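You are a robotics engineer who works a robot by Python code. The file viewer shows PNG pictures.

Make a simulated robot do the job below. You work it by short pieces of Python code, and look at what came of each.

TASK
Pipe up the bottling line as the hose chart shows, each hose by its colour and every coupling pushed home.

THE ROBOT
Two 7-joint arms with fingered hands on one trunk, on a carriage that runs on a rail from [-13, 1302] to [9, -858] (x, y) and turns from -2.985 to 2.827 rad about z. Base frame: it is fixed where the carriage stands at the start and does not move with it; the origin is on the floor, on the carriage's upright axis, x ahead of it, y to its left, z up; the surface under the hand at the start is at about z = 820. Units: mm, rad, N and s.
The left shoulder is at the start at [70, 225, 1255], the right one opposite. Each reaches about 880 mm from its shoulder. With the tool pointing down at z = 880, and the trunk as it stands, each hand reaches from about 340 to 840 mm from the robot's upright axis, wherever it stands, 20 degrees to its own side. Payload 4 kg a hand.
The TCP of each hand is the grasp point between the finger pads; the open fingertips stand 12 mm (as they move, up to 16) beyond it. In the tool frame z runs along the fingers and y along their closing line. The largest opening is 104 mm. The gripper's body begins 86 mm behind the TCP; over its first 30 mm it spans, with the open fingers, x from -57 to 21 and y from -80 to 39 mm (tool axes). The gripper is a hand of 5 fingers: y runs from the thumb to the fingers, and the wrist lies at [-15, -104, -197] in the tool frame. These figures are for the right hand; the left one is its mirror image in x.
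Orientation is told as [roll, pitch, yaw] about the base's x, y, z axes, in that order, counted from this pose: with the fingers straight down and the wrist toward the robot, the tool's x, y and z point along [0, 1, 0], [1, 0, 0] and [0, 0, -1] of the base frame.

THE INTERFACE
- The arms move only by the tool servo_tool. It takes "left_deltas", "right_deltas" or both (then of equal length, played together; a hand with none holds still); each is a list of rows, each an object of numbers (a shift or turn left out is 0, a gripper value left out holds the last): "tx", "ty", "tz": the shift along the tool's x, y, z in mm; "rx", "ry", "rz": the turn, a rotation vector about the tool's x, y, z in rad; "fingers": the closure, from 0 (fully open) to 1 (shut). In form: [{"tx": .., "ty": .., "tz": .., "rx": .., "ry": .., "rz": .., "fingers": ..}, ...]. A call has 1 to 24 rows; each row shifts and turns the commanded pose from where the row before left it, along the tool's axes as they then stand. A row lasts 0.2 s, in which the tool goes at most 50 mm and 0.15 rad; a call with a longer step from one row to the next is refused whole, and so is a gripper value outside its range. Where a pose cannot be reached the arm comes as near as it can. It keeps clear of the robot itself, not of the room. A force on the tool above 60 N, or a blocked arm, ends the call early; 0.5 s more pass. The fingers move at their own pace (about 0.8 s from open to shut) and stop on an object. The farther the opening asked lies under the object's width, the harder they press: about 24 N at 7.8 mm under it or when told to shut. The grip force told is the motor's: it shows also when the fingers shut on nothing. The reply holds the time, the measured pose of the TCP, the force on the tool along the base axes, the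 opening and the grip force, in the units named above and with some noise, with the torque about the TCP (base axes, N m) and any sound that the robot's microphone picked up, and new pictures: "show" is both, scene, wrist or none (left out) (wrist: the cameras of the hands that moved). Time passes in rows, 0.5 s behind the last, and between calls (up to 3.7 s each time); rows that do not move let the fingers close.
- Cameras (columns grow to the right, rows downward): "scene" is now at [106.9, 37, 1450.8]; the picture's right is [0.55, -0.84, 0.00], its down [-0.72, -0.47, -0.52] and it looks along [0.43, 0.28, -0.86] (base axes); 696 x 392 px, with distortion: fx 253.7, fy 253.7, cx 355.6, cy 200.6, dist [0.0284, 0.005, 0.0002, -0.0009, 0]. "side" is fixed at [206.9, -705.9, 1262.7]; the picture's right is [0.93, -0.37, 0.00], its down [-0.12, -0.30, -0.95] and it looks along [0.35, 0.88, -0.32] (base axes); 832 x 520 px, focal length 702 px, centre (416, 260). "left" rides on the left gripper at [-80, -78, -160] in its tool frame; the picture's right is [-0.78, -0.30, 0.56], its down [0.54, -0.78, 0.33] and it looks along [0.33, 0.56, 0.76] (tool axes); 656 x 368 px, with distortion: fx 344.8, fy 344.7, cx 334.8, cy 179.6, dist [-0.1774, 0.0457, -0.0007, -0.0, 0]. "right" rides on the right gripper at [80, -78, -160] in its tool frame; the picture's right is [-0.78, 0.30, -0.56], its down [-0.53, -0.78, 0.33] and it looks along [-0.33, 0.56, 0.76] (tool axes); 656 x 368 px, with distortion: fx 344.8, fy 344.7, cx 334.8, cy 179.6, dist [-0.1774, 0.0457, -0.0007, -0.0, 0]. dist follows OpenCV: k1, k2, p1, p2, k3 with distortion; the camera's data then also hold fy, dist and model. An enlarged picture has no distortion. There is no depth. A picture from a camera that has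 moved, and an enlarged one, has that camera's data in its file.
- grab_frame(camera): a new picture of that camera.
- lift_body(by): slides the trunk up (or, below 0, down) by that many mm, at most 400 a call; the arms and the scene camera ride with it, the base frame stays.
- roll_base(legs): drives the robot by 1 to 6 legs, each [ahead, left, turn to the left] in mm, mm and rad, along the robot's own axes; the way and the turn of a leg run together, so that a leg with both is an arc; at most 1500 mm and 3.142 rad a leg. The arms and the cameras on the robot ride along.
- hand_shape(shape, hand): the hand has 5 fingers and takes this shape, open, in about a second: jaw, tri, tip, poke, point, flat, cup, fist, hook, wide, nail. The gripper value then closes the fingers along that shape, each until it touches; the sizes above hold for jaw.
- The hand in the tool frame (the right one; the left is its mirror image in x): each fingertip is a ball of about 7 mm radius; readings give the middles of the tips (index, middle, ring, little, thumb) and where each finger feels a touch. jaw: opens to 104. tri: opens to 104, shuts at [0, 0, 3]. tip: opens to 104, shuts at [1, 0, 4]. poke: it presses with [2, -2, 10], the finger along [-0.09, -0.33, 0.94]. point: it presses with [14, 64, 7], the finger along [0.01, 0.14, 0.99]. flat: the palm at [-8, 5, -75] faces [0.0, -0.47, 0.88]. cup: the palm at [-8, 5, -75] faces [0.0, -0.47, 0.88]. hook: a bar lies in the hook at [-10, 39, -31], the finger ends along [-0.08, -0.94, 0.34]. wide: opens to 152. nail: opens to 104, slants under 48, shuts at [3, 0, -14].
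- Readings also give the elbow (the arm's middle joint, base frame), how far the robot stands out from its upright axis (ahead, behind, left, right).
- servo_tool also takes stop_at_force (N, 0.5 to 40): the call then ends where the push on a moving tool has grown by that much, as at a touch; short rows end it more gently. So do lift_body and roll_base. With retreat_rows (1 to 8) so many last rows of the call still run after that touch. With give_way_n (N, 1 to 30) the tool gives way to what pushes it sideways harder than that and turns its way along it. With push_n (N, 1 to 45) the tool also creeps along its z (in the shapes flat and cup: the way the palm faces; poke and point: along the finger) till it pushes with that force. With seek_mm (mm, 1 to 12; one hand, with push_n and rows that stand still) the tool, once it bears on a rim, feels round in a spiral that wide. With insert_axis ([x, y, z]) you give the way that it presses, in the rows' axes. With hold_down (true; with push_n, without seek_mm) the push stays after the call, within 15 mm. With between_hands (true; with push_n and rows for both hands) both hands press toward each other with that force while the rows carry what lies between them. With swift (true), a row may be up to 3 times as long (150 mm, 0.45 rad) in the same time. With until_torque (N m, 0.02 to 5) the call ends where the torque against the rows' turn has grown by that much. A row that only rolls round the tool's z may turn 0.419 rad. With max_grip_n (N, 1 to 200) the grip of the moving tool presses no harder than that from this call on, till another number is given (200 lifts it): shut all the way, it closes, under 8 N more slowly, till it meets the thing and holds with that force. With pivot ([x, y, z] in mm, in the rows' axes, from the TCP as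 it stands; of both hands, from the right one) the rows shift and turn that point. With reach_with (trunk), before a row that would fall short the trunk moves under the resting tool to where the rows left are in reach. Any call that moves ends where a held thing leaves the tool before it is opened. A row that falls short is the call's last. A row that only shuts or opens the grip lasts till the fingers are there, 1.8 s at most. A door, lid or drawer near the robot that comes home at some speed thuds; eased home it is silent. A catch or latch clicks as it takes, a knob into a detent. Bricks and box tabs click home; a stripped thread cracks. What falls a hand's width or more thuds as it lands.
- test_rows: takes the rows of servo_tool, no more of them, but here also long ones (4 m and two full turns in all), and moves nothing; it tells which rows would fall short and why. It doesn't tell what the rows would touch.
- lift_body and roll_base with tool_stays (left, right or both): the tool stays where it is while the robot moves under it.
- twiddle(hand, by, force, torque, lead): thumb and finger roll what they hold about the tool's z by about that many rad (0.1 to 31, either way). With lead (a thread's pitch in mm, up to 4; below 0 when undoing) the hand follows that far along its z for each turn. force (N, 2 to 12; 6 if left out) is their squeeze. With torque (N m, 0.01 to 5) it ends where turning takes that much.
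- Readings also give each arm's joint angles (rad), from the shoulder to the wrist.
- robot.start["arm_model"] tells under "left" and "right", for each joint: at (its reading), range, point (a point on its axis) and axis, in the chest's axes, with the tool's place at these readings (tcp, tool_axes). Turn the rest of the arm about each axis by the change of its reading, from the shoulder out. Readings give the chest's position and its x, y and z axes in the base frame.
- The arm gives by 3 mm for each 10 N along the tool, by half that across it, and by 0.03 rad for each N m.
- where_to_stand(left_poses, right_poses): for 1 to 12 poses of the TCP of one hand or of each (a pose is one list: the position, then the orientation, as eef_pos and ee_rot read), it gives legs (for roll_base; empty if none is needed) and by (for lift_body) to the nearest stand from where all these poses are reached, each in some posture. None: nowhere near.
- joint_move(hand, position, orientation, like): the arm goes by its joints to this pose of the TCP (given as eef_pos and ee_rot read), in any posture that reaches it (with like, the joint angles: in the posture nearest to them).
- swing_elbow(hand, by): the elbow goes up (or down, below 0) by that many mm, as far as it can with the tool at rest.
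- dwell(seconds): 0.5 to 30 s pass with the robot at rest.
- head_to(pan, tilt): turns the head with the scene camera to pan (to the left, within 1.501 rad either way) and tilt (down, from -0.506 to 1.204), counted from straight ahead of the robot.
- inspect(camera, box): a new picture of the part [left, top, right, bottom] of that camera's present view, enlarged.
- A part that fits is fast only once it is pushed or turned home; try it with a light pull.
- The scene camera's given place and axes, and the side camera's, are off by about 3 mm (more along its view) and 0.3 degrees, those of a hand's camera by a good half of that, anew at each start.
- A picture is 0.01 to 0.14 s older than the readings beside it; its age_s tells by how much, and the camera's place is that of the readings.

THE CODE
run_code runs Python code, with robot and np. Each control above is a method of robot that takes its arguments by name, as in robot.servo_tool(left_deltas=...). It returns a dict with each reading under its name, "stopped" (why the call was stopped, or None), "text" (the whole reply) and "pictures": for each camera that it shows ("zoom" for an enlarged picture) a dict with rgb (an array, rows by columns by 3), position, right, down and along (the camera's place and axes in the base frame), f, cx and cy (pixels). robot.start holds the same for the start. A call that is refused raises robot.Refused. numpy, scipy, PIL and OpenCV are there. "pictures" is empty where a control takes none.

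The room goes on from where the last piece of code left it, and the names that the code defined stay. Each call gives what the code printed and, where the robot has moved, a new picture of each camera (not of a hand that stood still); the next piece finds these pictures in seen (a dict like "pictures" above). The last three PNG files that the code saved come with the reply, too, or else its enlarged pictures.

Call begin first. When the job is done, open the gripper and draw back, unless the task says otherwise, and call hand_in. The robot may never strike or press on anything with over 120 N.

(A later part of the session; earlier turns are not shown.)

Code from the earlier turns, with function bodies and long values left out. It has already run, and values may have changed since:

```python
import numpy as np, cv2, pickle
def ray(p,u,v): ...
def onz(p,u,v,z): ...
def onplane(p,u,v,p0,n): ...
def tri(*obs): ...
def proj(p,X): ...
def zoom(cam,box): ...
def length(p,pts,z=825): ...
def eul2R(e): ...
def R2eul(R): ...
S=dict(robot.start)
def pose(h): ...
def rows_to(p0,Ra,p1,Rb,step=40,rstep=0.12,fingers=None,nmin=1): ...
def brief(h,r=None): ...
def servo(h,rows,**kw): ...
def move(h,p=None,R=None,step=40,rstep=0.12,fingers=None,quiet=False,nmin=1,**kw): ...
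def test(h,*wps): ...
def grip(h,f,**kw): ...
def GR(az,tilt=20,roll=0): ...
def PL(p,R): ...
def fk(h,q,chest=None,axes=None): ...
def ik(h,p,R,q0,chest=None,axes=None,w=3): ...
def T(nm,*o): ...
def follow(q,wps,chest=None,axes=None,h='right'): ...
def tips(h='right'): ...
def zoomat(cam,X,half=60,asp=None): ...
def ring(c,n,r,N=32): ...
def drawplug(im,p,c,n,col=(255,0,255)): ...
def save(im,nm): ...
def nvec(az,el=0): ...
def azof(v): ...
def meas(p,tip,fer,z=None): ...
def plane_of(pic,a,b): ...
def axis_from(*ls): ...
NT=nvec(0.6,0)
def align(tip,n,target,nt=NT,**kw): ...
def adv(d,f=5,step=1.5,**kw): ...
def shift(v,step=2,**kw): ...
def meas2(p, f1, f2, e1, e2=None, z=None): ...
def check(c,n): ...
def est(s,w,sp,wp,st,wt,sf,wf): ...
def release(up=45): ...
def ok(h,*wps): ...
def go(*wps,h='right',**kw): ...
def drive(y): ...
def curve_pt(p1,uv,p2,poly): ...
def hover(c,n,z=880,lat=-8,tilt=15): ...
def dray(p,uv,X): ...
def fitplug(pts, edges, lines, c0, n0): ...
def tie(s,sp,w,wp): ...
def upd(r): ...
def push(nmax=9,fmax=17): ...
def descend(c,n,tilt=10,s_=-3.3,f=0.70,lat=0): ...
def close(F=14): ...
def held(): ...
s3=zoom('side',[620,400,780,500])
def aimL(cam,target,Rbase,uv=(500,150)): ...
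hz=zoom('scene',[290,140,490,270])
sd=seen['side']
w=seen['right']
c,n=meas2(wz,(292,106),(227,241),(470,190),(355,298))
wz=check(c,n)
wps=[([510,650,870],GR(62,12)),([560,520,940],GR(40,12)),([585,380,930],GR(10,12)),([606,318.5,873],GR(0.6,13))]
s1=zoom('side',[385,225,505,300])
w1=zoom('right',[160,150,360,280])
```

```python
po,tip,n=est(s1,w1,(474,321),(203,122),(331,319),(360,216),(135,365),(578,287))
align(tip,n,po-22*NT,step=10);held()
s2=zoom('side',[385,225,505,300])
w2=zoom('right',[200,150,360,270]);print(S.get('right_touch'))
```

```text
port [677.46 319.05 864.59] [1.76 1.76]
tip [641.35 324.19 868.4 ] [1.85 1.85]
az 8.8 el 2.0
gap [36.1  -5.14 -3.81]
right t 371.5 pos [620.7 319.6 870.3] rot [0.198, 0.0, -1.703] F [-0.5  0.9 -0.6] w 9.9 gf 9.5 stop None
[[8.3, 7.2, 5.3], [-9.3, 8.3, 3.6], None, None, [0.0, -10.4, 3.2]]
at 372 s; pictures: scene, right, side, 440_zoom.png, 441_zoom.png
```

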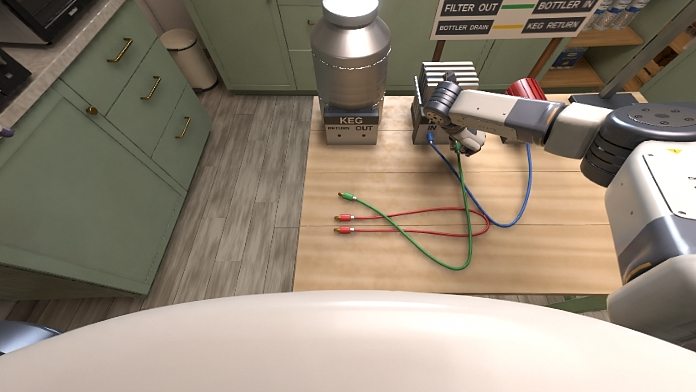

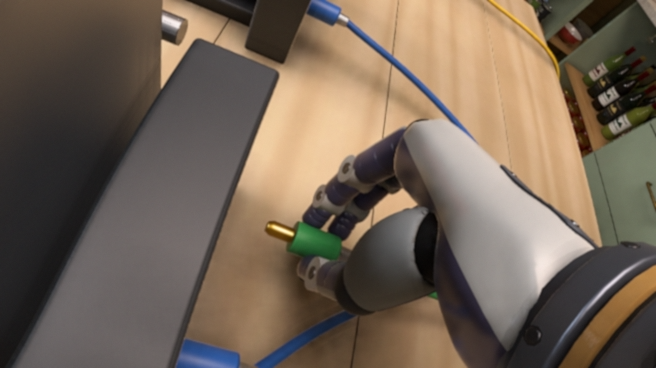

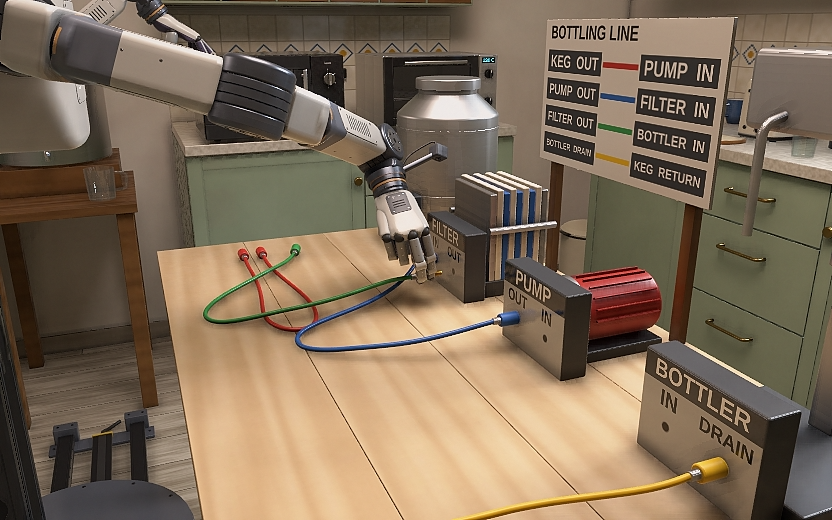

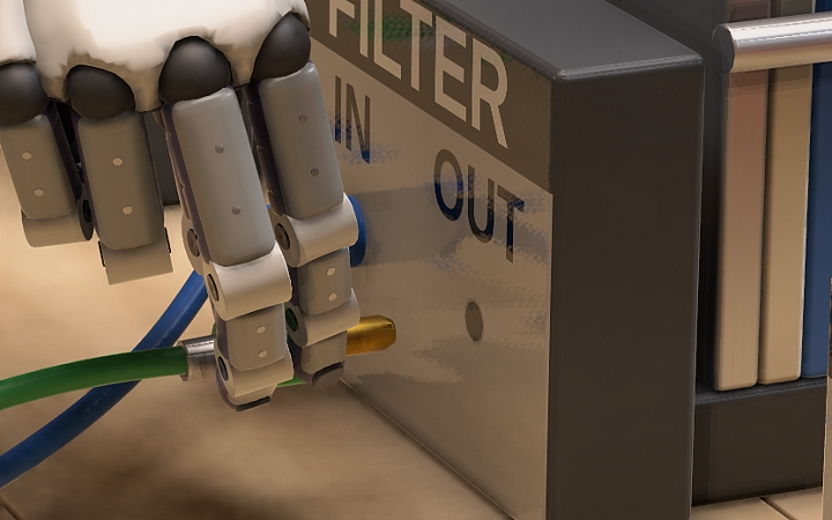

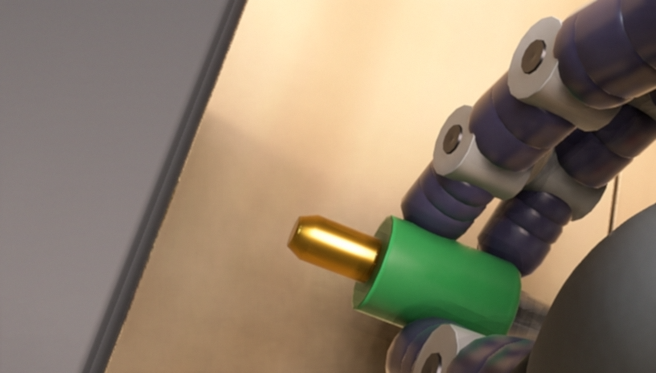

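```python
tip=T('tip',(s2,394,331),(w2,293,233));n=axis_from((s2,(394,331),(187,360)),(w2,(293,233),(535,315)));print(po-tip)
def push(nmax=9,fmax=17,F=24):
    held();r=adv(10,f=6,step=1.6);held()
    if r['stopped'] and S['right_contact_force'][0]<-4.5: return r
    grip('right',1.0,max_grip_n=F);held()
    for i in range(nmax):
        Fc=np.array(S['right_contact_force']);side=np.array([0,Fc[1],Fc[2]])
        side=0.35*side if np.linalg.norm(side)>1.5 else 0*side
        shift(3*NT+side,step=1,stop_at_force=12);held()
        if S['stopped'] or S['right_contact_force'][0]<-fmax: break
align(tip,NT,po-4*NT,step=7);held()
push()
s3=zoom('side',[385,225,505,300])
print(proj(s3,onplane(s3,474,321,po,NT)-38*NT))
```

```text
tip [655.25 317.21 865.94] [1.67 1.67]
az -0.0 el 0.3
[22.2   1.83 -1.36]
right t 374.9 pos [639.  321.8 868.7] rot [0.189, 0.0, -1.702] F [-0.7  0.2 -0.7] w 9.9 gf 10.3 stop None
right t 376.9 pos [647.6 320.5 868.8] rot [0.191, 0.0, -1.702] F [-1.3 -0.6 -0.3] w 10.6 gf 13.7 stop None
['right_moment: [-0.01, 0.0, -0.01]'] [[8.8, 7.0, 5.7], [-8.4, 8.2, 3.7], None, None, [-0.4, -11.1, 4.1]]
right t 378.9 pos [650.2 318.7 870.1] rot [0.189, -0.002, -1.704] F [-3.2 -3.4  0.2] w 7.6 gf 24.5 stop None
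right t 380.0 pos [651.6 319.7 870.2] rot [0.188, -0.003, -1.706] F [-6.2 -0.8  1.8] w 7.1 gf 23.9 stop None
right t 381.4 pos [653.8 317.1 870.4] rot [0.189, -0.001, -1.708] F [-11.9  -0.1   0.2] w 7.8 gf 24.1 stop None
right t 382.5 pos [656.3 317.5 871.4] rot [0.19, -0.001, -1.706] F [-9.8  0.4  1.3] w 6.4 gf 24.1 stop None
Traceback (most recent call last):
  File "code79", line 13, in <module>
    push()
    ~~~~^^
  File "code79", line 10, in push
    shift(3*NT+side,step=1,stop_at_force=12);held()
                                             ~~~~^^
  File "code65", line 3, in held
    if S['right_gripper_width']<7 or (S.get('stopped') and 'right hand): the held thing left' in S['stopped']): raise RuntimeError('plug lost')
                                                                                                                ^^^^^^^^^^^^^^^^^^^^^^^^^^^^^^^
RuntimeError: plug lost
at 383 s; pictures: scene, right, side
```

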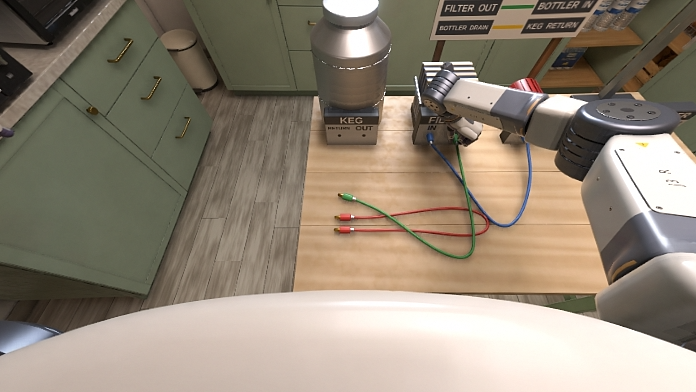

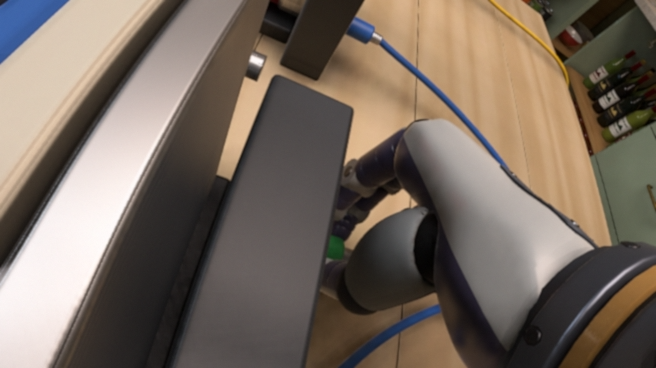

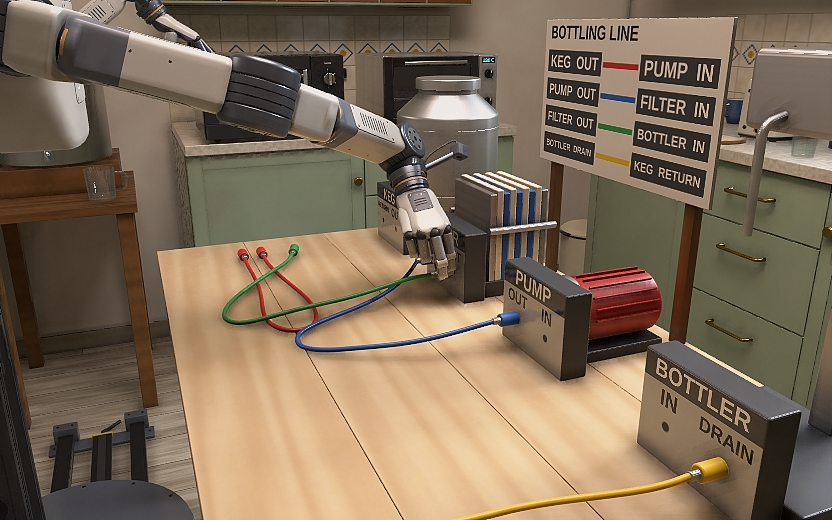

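```python
def held():
    t=S.get('right_touch')
    if S['right_gripper_width']<3 or t is None or t[4] is None or (S.get('stopped') and 'right hand): the held thing left' in S['stopped']): raise RuntimeError('plug lost')
print(S.get('right_touch'),S['right_fingertips'])
sA=zoom('side',[385,225,505,300])
for i in range(4):
    Fc=np.array(S['right_contact_force']);side=np.array([0,Fc[1],Fc[2]])
    side=0.35*side if np.linalg.norm(side)>1.5 else 0*side
    shift(2.5*NT+side,step=0.9,stop_at_force=12);held()
    if S['stopped'] or S['right_contact_force'][0]<-17: break
s3=zoom('side',[385,225,505,300])
print(proj(s3,onplane(s3,474,321,po,NT)-38*NT))
```

```text
[[7.4, 4.4, 4.6], [-10.9, 8.6, 4.3], None, None, [-1.6, -11.9, 4.3]] [[7.4, 9.3, 3.8], [-8.4, 12.3, 4.1], [-25.1, -3.8, -64.9], [-36.5, -6.3, -70.4], [-2.7, -15.5, 4.5]]
right t 385.8 pos [659.  318.1 870.3] rot [0.19, -0.002, -1.703] F [-9.6  0.7  2.5] w 7.0 gf 23.8 stop None
right t 386.8 pos [660.9 318.  871.2] rot [0.188, -0.002, -1.703] F [-11.5   0.    1.7] w 7.0 gf 24.2 stop None
right t 387.6 pos [660.5 317.  870. ] rot [0.186, 0.0, -1.703] F [-13.2  -0.8   1.1] w 6.2 gf 24.3 stop None
right t 388.8 pos [661.5 318.  870.1] rot [0.18, -0.002, -1.714] F [-20.   -0.1  -0.1] w 5.8 gf 24.5 stop None
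[331.43 340.64]
at 389 s; pictures: scene, right, side, 451_zoom.png, 456_zoom.png
```

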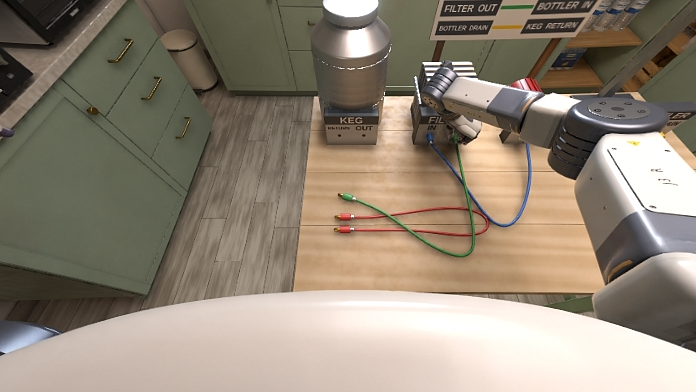

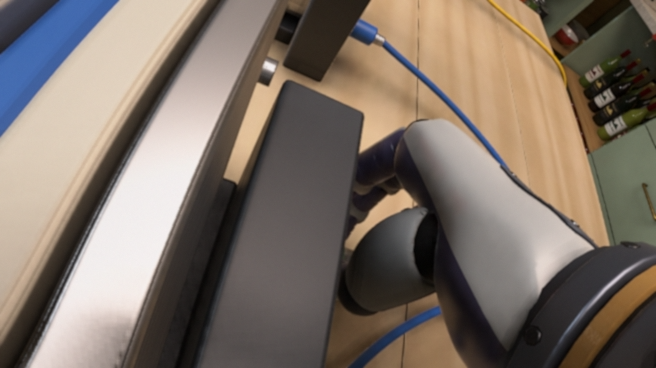

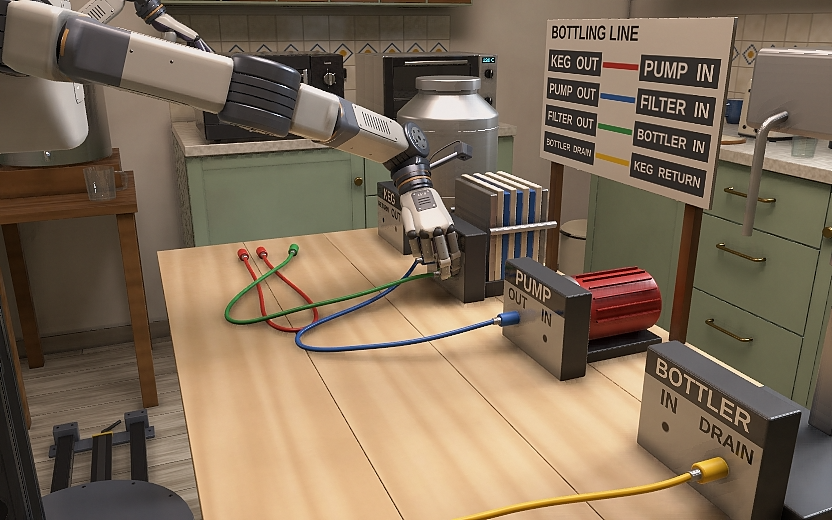

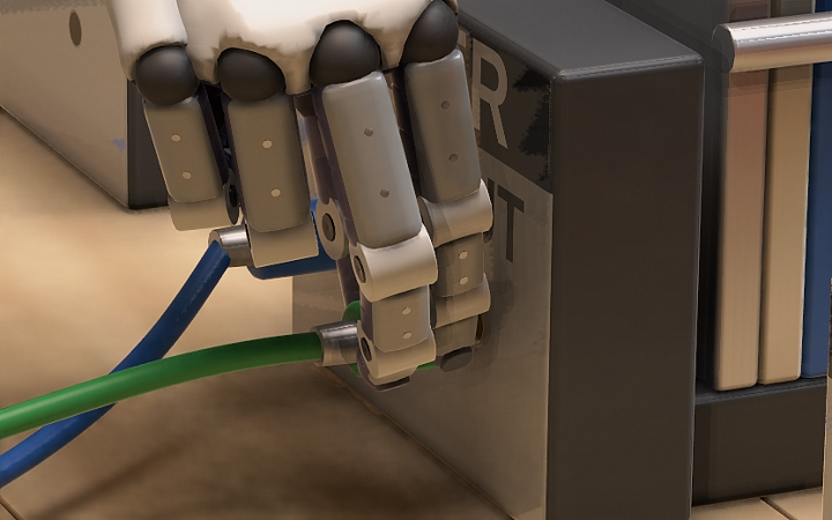

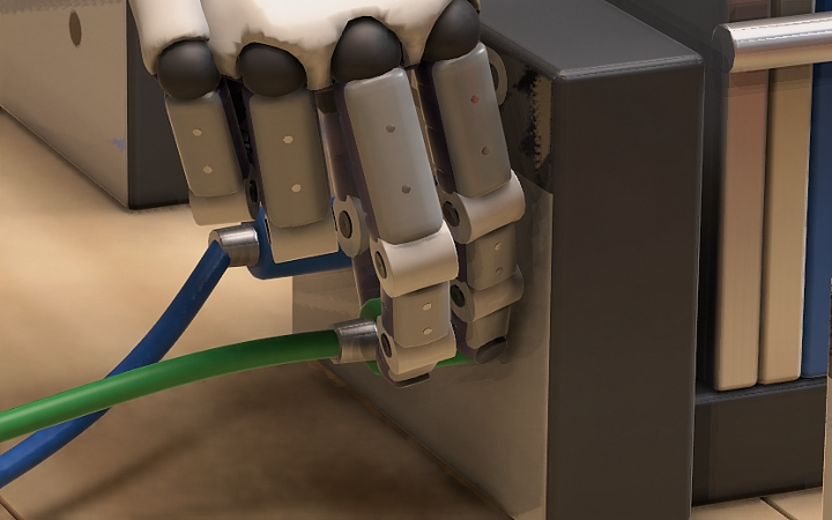

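```python
shift(-8*NT)
grip('right',0.70)
shift([-14,0,0],step=4)
shift([-23,0,50],step=10)
go(([612,318,925],GR(0.6,17)))
s3=zoom('side',[385,225,505,300])
w3=zoomat('right',po,60)
```

```text
right t 392.1 pos [661.3 317.1 870.7] rot [0.187, -0.002, -1.711] F [-6.3 -0.8 -1. ] w 5.6 gf 24.0 stop None
right t 396.2 pos [649.3 319.6 871.2] rot [0.199, -0.006, -1.702] F [ 0.2  0.1 -0.2] w 32.3 gf 0.0 stop None
right t 398.1 pos [626.1 316.7 921.5] rot [0.195, -0.007, -1.705] F [ 0.  -0.1 -0.4] w 32.3 gf 0.1 stop None
right t 399.1 pos [611.2 320.3 925.3] rot [0.297, 0.007, -1.559] F [-0.3 -0.3 -0.5] w 32.3 gf 0.0 stop None
at 400 s; pictures: scene, right, side, 464_zoom.png, 466_zoom.png
```

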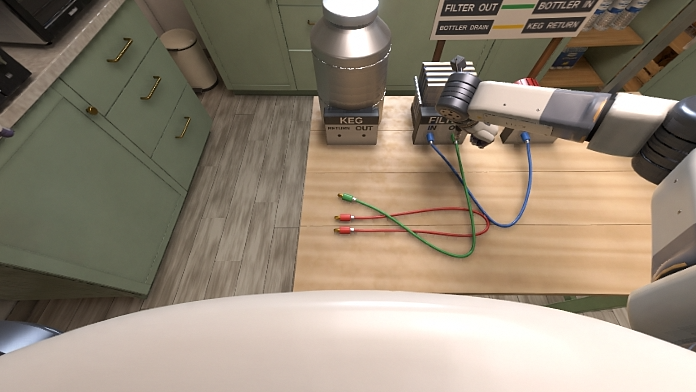

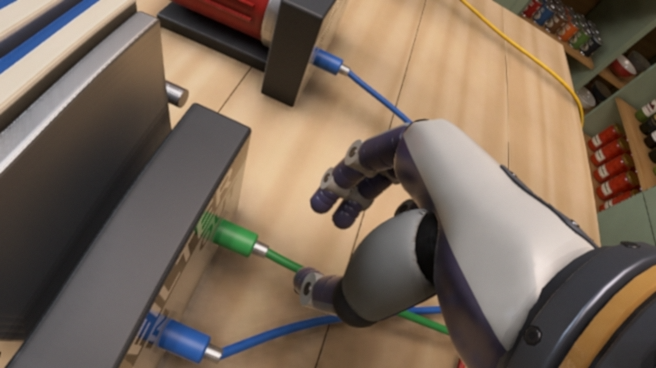

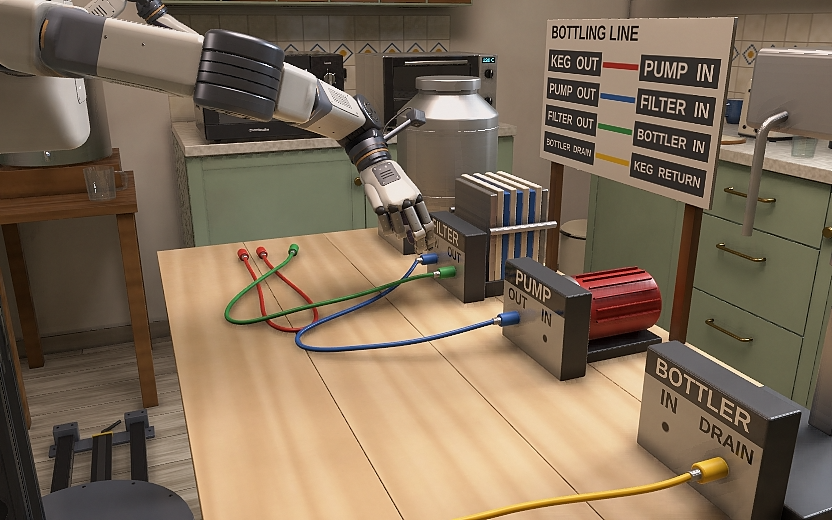

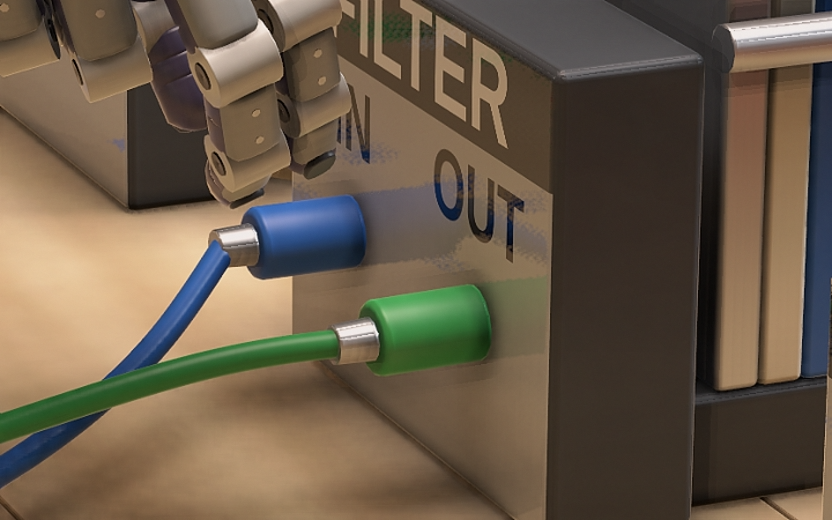

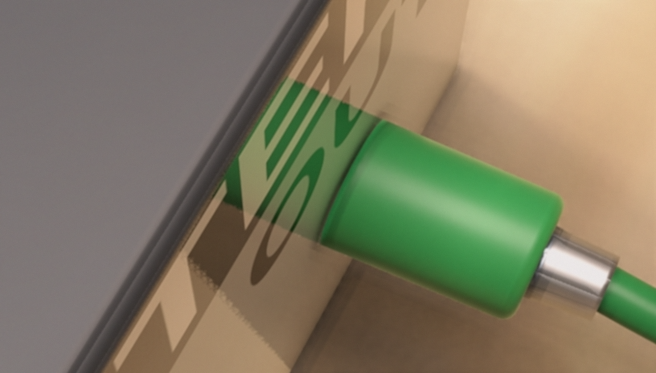

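```python
sc=seen['scene'];c,n=meas(sc,(337.5,195),(354,200))
go(([560,400,980],GR(20,14)),([470,600,950],GR(azof(n),14)),step=35)
wz=hover(c,n,tilt=14,lat=-12)
```

```text
len 49.9 az 70.7 c [474.48 653.41 829.  ]
right t 402.9 pos [560.8 400.4 979.7] rot [0.243, -0.008, -1.226] F [-0.6 -0.1  0.1] w 32.3 gf 0.1 stop None
right t 405.1 pos [468.7 598.5 950.1] rot [0.252, 0.002, -0.33] F [ 0.3 -0.4  0.1] w 32.3 gf 0.1 stop None
right t 406.6 pos [460.3 649.4 882.2] rot [0.241, 0.008, -0.34] F [-1.6 -0.6 -0.2] w 32.3 gf 0.0 stop None
at 407 s; pictures: scene, right, side, 474_zoom.png
```

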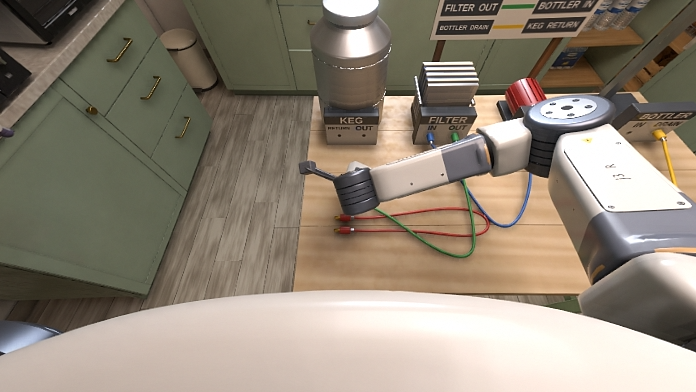

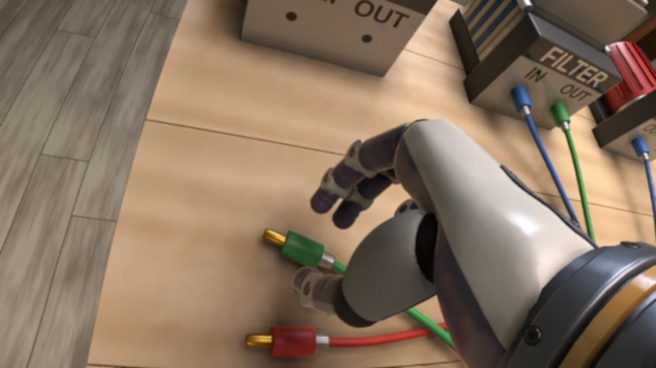

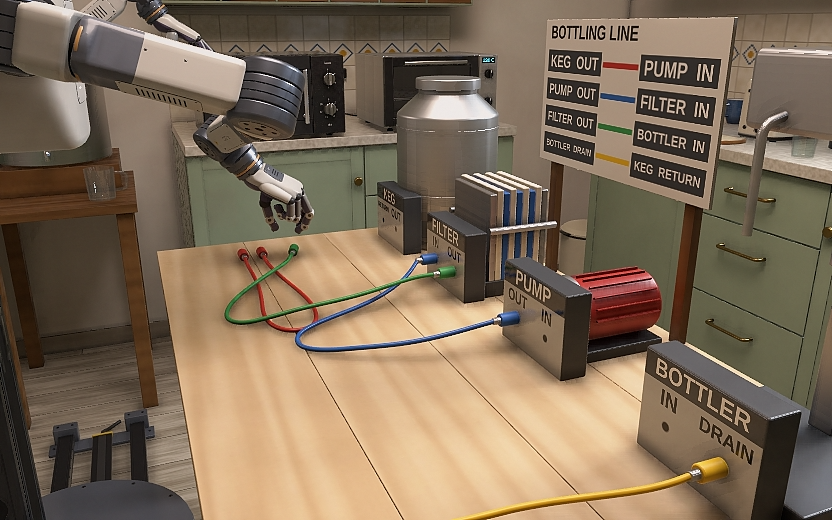

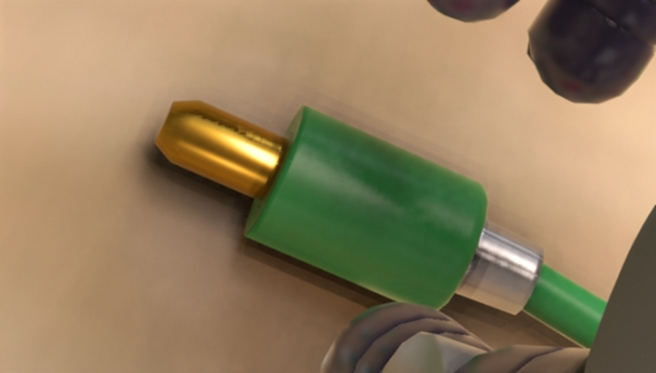

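```python
c,n=meas2(wz,(303,106),(244,235),(478,182),(392,298))
descend(c,n,tilt=13,f=0.71,s_=-3.3)
wz=check(c,n)
```

```text
az [np.float64(72.0), np.float64(71.7)] c [471.02 648.18 829.  ]
STOPPED stopped in row 5 (right hand): the force on the tool changed by as much as was asked; the commanded pose now lies on the row's line, as far along as the tool got
right t 412.9 pos [469.4 646.  834.5] rot [0.229, -0.005, -0.32] F [ 0.3 -0.3  1.7] w 30.0 gf 0.1 stop stopped in row 5 (right hand): the force on the tool changed by as much as was asked; the commanded pose now lies on the row's line, as far along as the tool got
target [469.99 645.04] 832.3095642210637 [None, [-13.1, 20.1, 12.4], None, None, None]
tips along [  7.36 -10.38  -1.51] z [832.63 828.59 831.95]
at 413 s; pictures: scene, right, side, a.png
```

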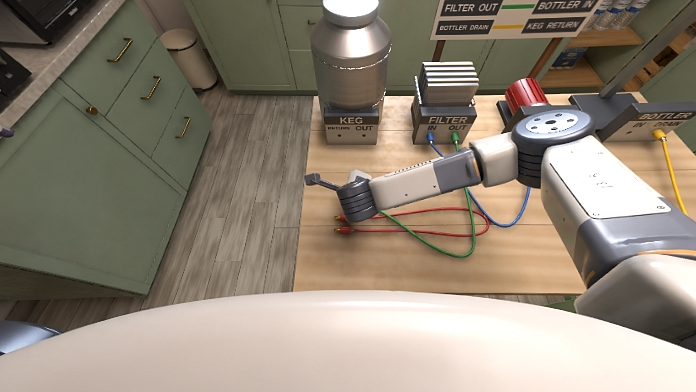

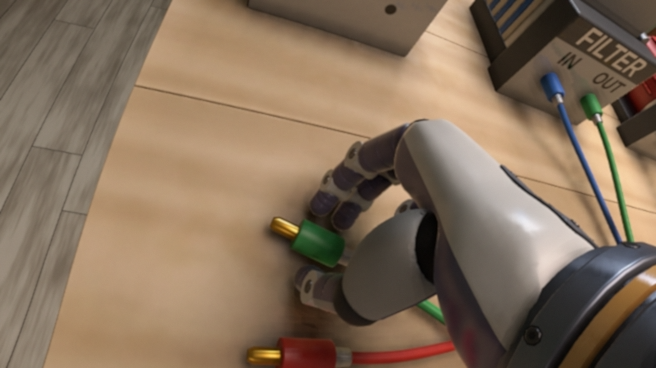

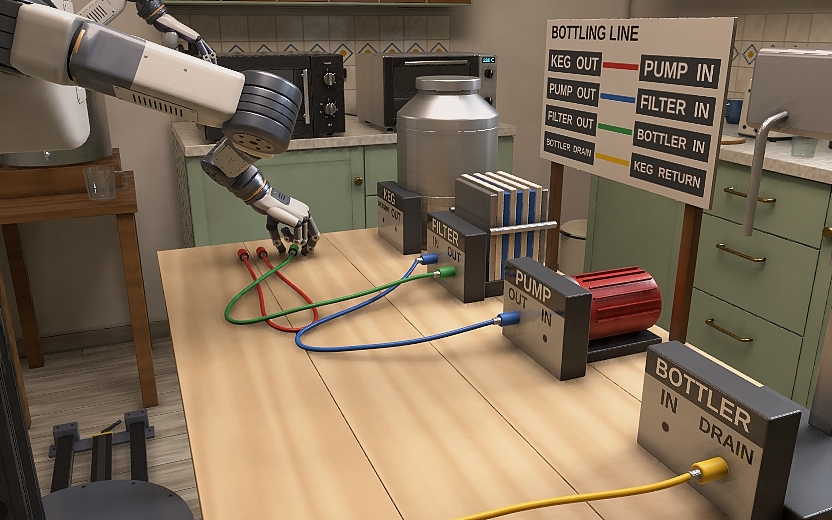

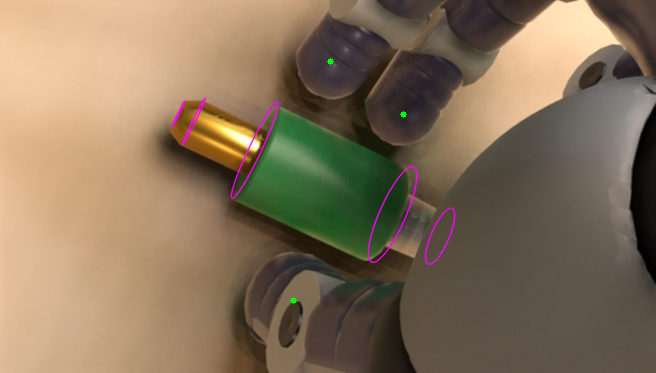

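```python
wps=[([472,635,880],GR(68,13)),([480,540,1000],GR(50,13)),([490,470,1030],GR(25,14))]
ok('right',*wps)
shift(-0.5*n+[0,0,-1.0])
close(14)
for p,R in wps:
    move('right',p,R,step=30,rstep=0.12);held()
drive(140);held()
print(S.get('right_touch'),S['right_fingertips'])
```

```text
right t 416.0 pos [471.6 646.2 834.9] rot [0.228, 0.0, -0.317] F [ 1.4 -0.4  5. ] w 30.5 gf 0.0 stop None
right t 418.4 pos [471.1 645.7 833.8] rot [0.226, 0.0, -0.317] F [ 0.1 -0.9  3. ] w 13.7 gf 13.5 stop None
[[7.7, 8.9, 4.5], [-10.6, 10.3, 5.8], None, None, [0.0, -9.3, 2.9]] [[8.5, 13.5, 4.5], [-7.4, 14.2, 3.8], [-25.1, -5.3, -64.5], [-37.5, -5.7, -69.8], [0.3, -14.0, 3.1]]
right t 419.4 pos [470.9 633.9 879.1] rot [0.228, 0.0, -0.382] F [0.2 0.  0.4] w 14.2 gf 9.8 stop None
right t 421.3 pos [480.7 541.4 998.8] rot [0.231, 0.001, -0.694] F [-0.5 -0.1  0.3] w 12.7 gf 9.4 stop None
right t 422.6 pos [ 488.3  469.  1029. ] rot [0.244, 0.004, -1.14] F [-0.5  0.2  1.1] w 12.9 gf 9.8 stop None
base [-2.0, 134.8, -0.004] None
right t 426.2 pos [ 493.3  -24.7 1029.8] rot [0.243, 0.002, -1.141] F [-0.3 -0.1  0. ] w 14.0 gf 9.4 stop None
[[9.1, 9.4, 5.5], [-7.6, 8.3, 5.1], None, None, [0.0, -9.7, 2.8]] [[8.9, 13.9, 4.1], [-9.5, 13.7, 3.9], [-24.6, -4.1, -65.8], [-36.7, -6.0, -70.7], [-0.6, -16.0, 3.1]]
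at 426 s; pictures: scene, right, left, side
```

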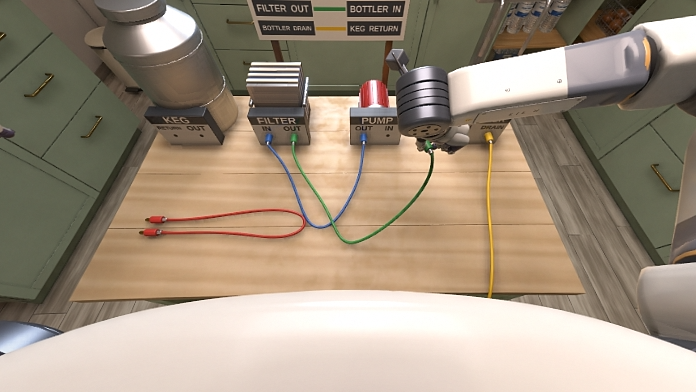

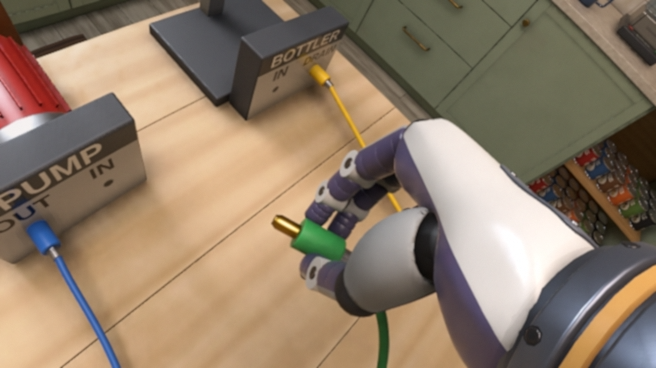

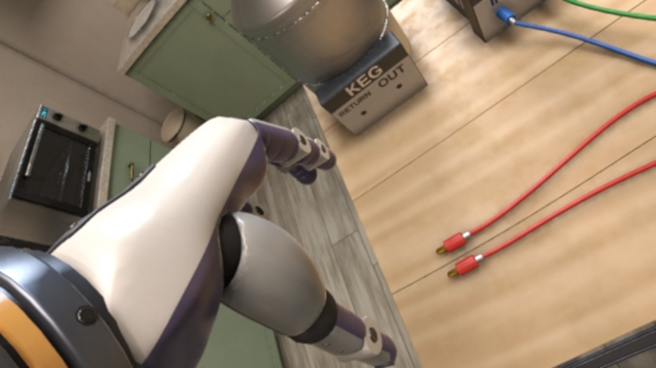

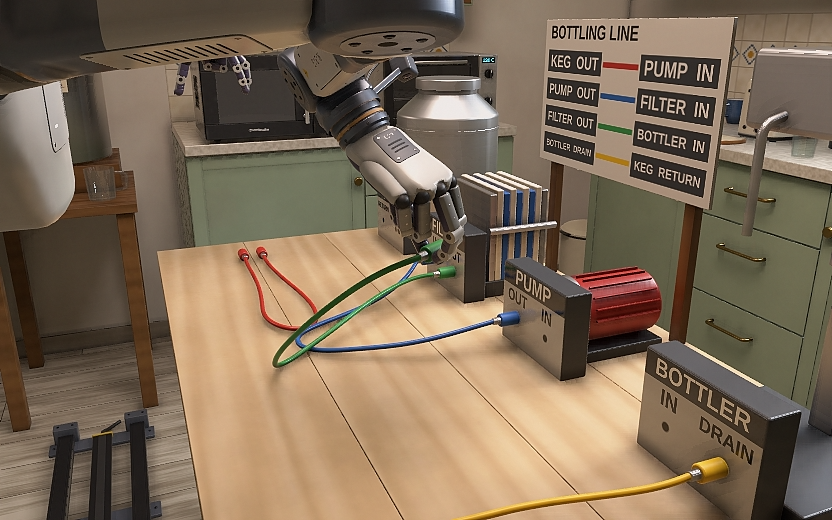

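```python
for p,R in [([550,-160,930],GR(5,14)),([610,-205,871],GR(0.6,14))]:
    move('right',p,R,step=30,rstep=0.12);held()
print(S.get('right_touch'),S['right_joint angles'])
s1=zoom('side',[570,370,730,470])
w1=zoom('right',[160,150,360,280])
```

```text
right t 432.0 pos [ 550.3 -161.3  929.6] rot [0.242, 0.006, -1.481] F [-0.5  0.2  0.7] w 0.0 gf 13.9 stop None
Traceback (most recent call last):
  File "code85", line 3, in <module>
    move('right',p,R,step=30,rstep=0.12);held()
                                         ~~~~^^
  File "code80", line 4, in held
    if S['right_gripper_width']<3 or t is None or t[4] is None or (S.get('stopped') and 'right hand): the held thing left' in S['stopped']): raise RuntimeError('plug lost')
                                                                                                                                             ^^^^^^^^^^^^^^^^^^^^^^^^^^^^^^^
RuntimeError: plug lost
at 432 s; pictures: scene, right, side
```

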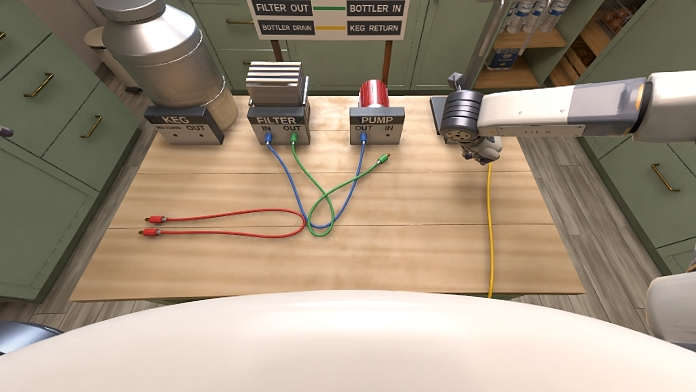

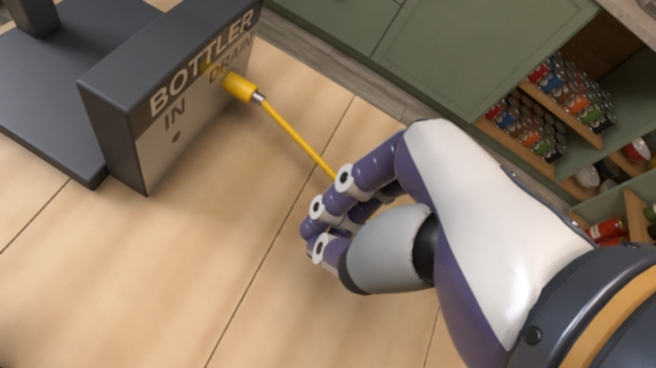

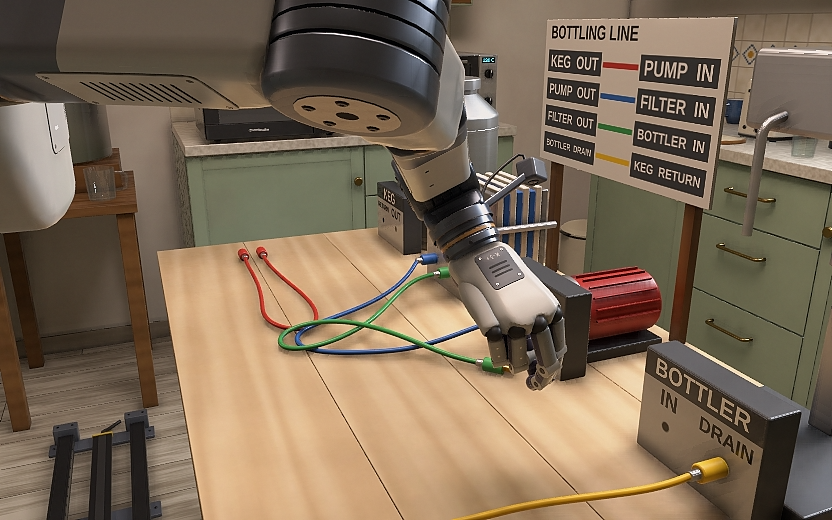

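```python
grip('right',0.2);grip('right',0.69);print(S['right_fingertips'])
hz=zoom('scene',[260,115,420,255])
sz=zoom('side',[385,225,545,345])
```

```text
[[9.3, 22.2, 3.5], [-9.4, 21.9, 3.9], [-24.5, -6.6, -55.2], [-35.3, -8.2, -62.2], [0.0, -21.7, 3.1]]
at 437 s; pictures: scene, right, side, 495_zoom.png, 496_zoom.png
```

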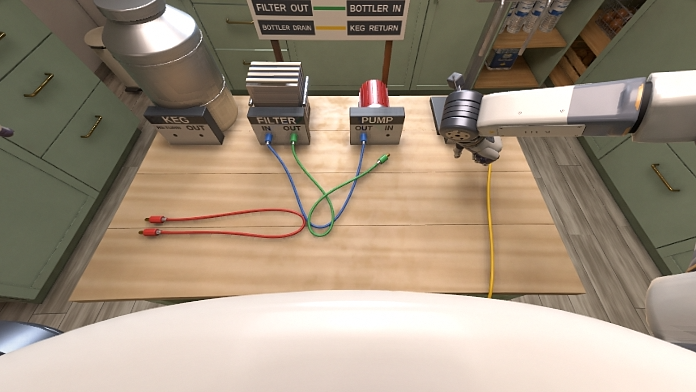

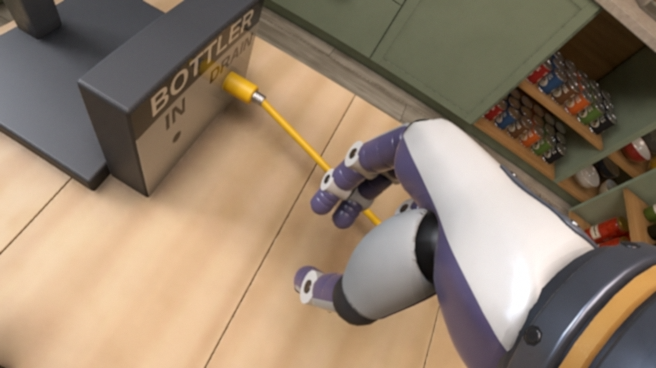

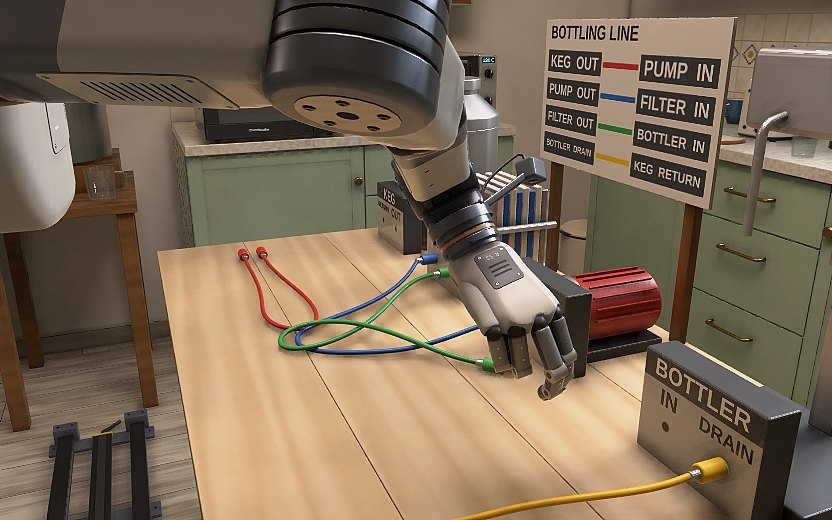

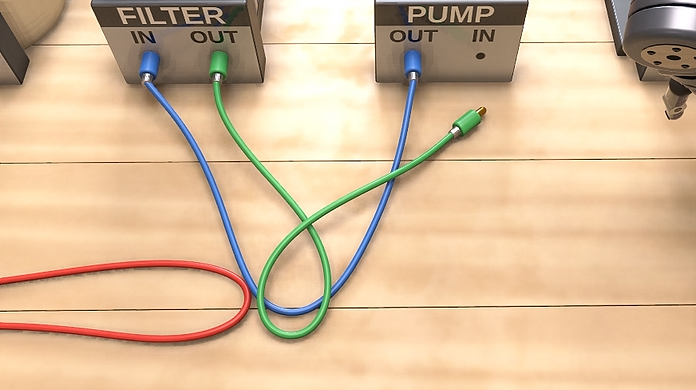

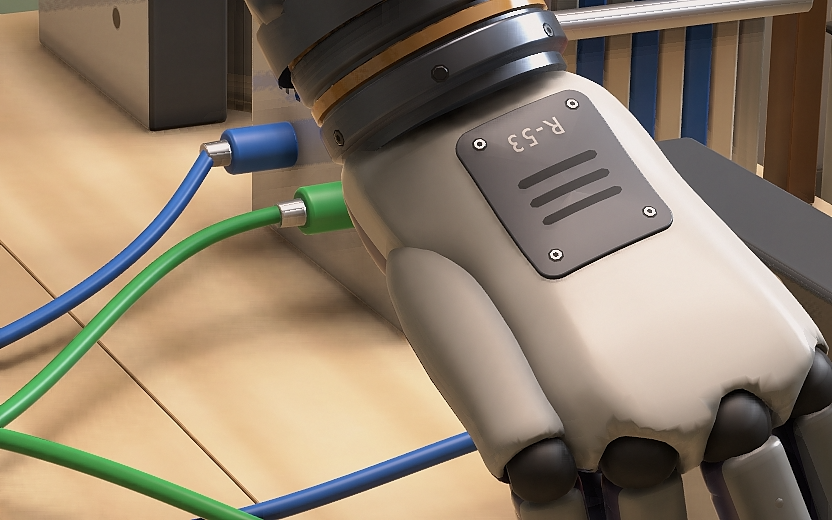

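```python
for uv in [(400,172),(420,160),(435,149),(453,135),(486,108)]: print(uv,onz(hz,*uv,829))
G=onz(hz,436,148,828);d=onz(hz,453,135,829)-onz(hz,420,160,829);azh=azof(-d);print(G,azh)
go(([540,-60,950],GR(70,8)),([G[0]-5,G[1],940],GR(azh,3)),([G[0],G[1],868],GR(azh,3)),step=30,fingers=0.79)
wz=zoom('right',[200,150,420,330])
```

```text
(400, 172) [551.1  123.07 829.  ]
(420, 160) [566.78 101.38 829.  ]
(435, 149) [581.45  84.72 829.  ]
(453, 135) [600.54  64.25 829.  ]
(486, 108) [638.72  25.25 829.  ]
[583.55  83.51 828.  ] 132.28328974401444
right t 442.0 pos [541.2 -58.7 950.1] rot [0.136, -0.002, -0.352] F [-0.2 -0.1  1. ] w 20.8 gf 0.1 stop None
right t 444.6 pos [577.8  82.2 939.7] rot [0.052, 0.004, 0.743] F [-0.6  0.8 -0.2] w 20.8 gf 0.0 stop None
right t 445.7 pos [583.7  84.6 867.3] rot [0.052, -0.007, 0.736] F [-0.1 -0.5 -0.2] w 20.8 gf 0.0 stop None
at 446 s; pictures: scene, right, side, 502_zoom.png
```

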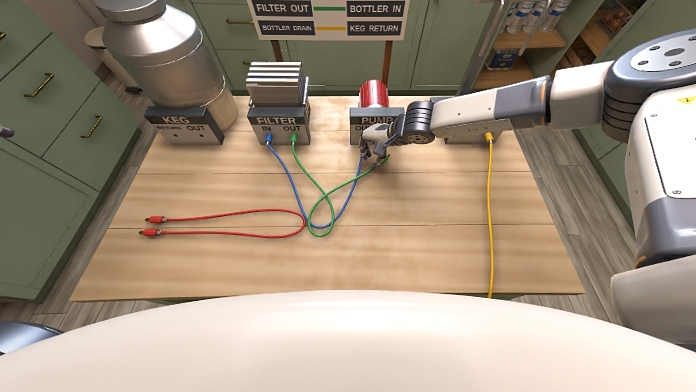

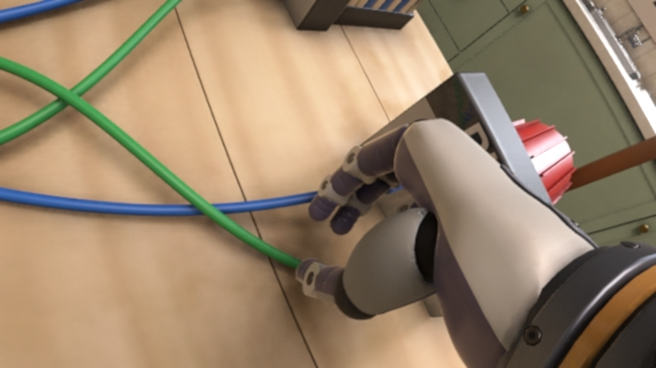

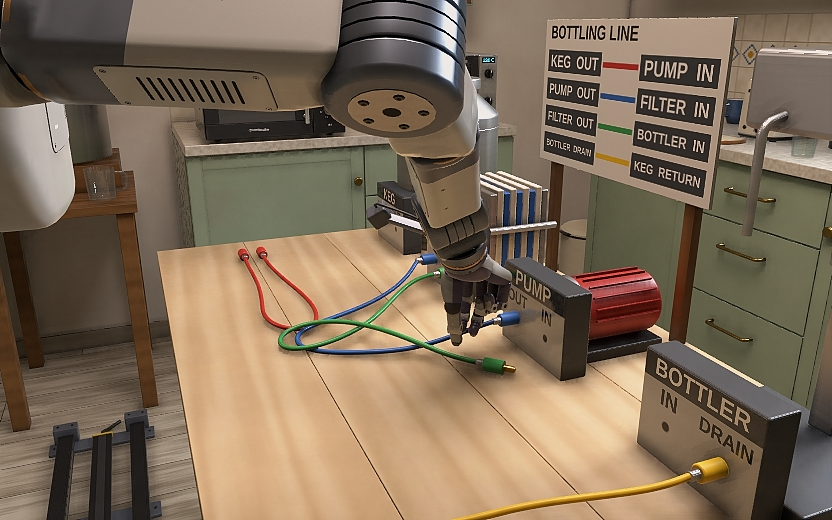

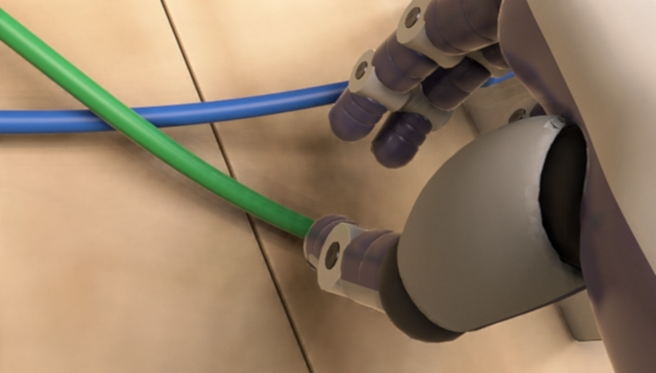

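```python
w=seen['right'];sz=zoom('side',[280,290,520,400])
sd=seen['side']
gp=[(300,325),(320,321.5),(340,321.5),(365,325),(390,332),(420,344),(450,355),(477,363)]
for uv in [(20,68),(65,95),(100,122),(140,155),(180,186),(210,210),(250,239),(295,262)]: print('g',uv,curve_pt(w,uv,sd,gp))
bp=[(305,347),(325,350.5),(360,351.5),(390,350),(420,346),(450,337),(480,325)]
for uv in [(20,197),(80,206),(140,210),(200,209),(260,204),(305,198)]: print('b',uv,curve_pt(w,uv,sd,bp))
```

```text
g (20, 68) (array([458.4 , 231.24, 842.26]), np.float64(0.07372496592954506))
g (65, 95) (array([477.59, 209.31, 844.37]), np.float64(0.21815288450206402))
g (100, 122) (array([491.86, 188.58, 845.83]), np.float64(0.1451773133500715))
g (140, 155) (array([507.82, 164.56, 846.17]), np.float64(0.36881614857957534))
g (180, 186) (array([524.11, 143.01, 842.94]), np.float64(0.19122628000301067))
g (210, 210) (array([536.11, 125.53, 840.94]), np.float64(0.1778855328274408))
g (250, 239) (array([553.36, 102.5 , 838.12]), np.float64(0.3784132982133103))
g (295, 262) (array([578.51,  79.35, 831.77]), np.float64(0.11324325435224403))
b (20, 197) (array([445.49, 163.23, 827.16]), np.float64(0.44278429351956383))
b (80, 206) (array([471.84, 150.59, 828.12]), np.float64(0.520095014887348))
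b (140, 210) (array([501.64, 139.14, 829.9 ]), np.float64(0.4981017450713313))
b (200, 209) (array([533.01, 129.46, 833.49]), np.float64(0.1578928552387463))
b (260, 204) (array([566.54, 120.22, 841.56]), np.float64(0.04125512319879185))
b (305, 198) (array([593.08, 113.75, 849.88]), np.float64(0.08580947263704178))
at 448 s; pictures: 504_zoom.png
```

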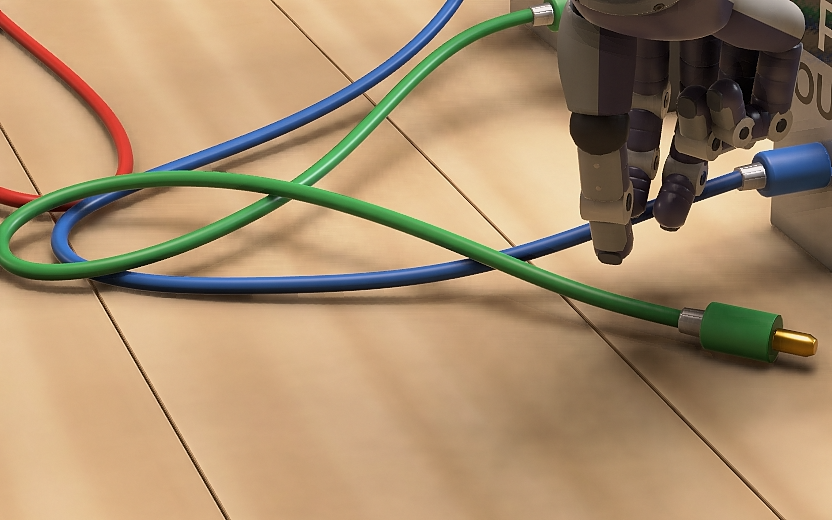

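```python
go(([560,110,890],GR(126,3)),([500,176,885],GR(124,2)),([500,176,848.5],GR(124,2)),step=15)
grip('right',1.0,max_grip_n=8);brief('right');print(S.get('right_touch'))
go(([495,170,900],GR(124,2)),([480,100,1000],GR(128,2)),([490,-20,1040],GR(138,2)),step=12)
```

```text
right t 451.1 pos [560.1 110.6 891. ] rot [0.054, 0.0, 0.627] F [ 0.5 -0.5 -0.3] w 20.8 gf 0.0 stop None
right t 452.9 pos [500.6 174.8 884. ] rot [0.034, 0.005, 0.596] F [-0.1  0.3  0.3] w 20.8 gf 0.0 stop None
right t 454.0 pos [499.6 175.5 849.7] rot [0.03, -0.002, 0.589] F [ 0.1  0.5 -0.1] w 20.8 gf 0.0 stop None
right t 455.4 pos [499.5 175.4 850. ] rot [0.03, -0.003, 0.587] F [ 0.1 -0.5  0. ] w 0.2 gf 8.1 stop None
None
right t 457.1 pos [495.  169.5 899.1] rot [0.04, 0.004, 0.592] F [-0.1  1.2 -0.2] w 0.2 gf 8.0 stop None
right t 459.9 pos [ 478.2  101.4 1000.9] rot [0.038, -0.005, 0.667] F [-0.4  0.6 -1. ] w 0.2 gf 7.8 stop None
right t 462.6 pos [ 492.8  -21.  1039.5] rot [0.035, 0.0, 0.836] F [ 0.3  0.  -1.3] w 0.2 gf 8.0 stop None
at 463 s; pictures: scene, right, side
```

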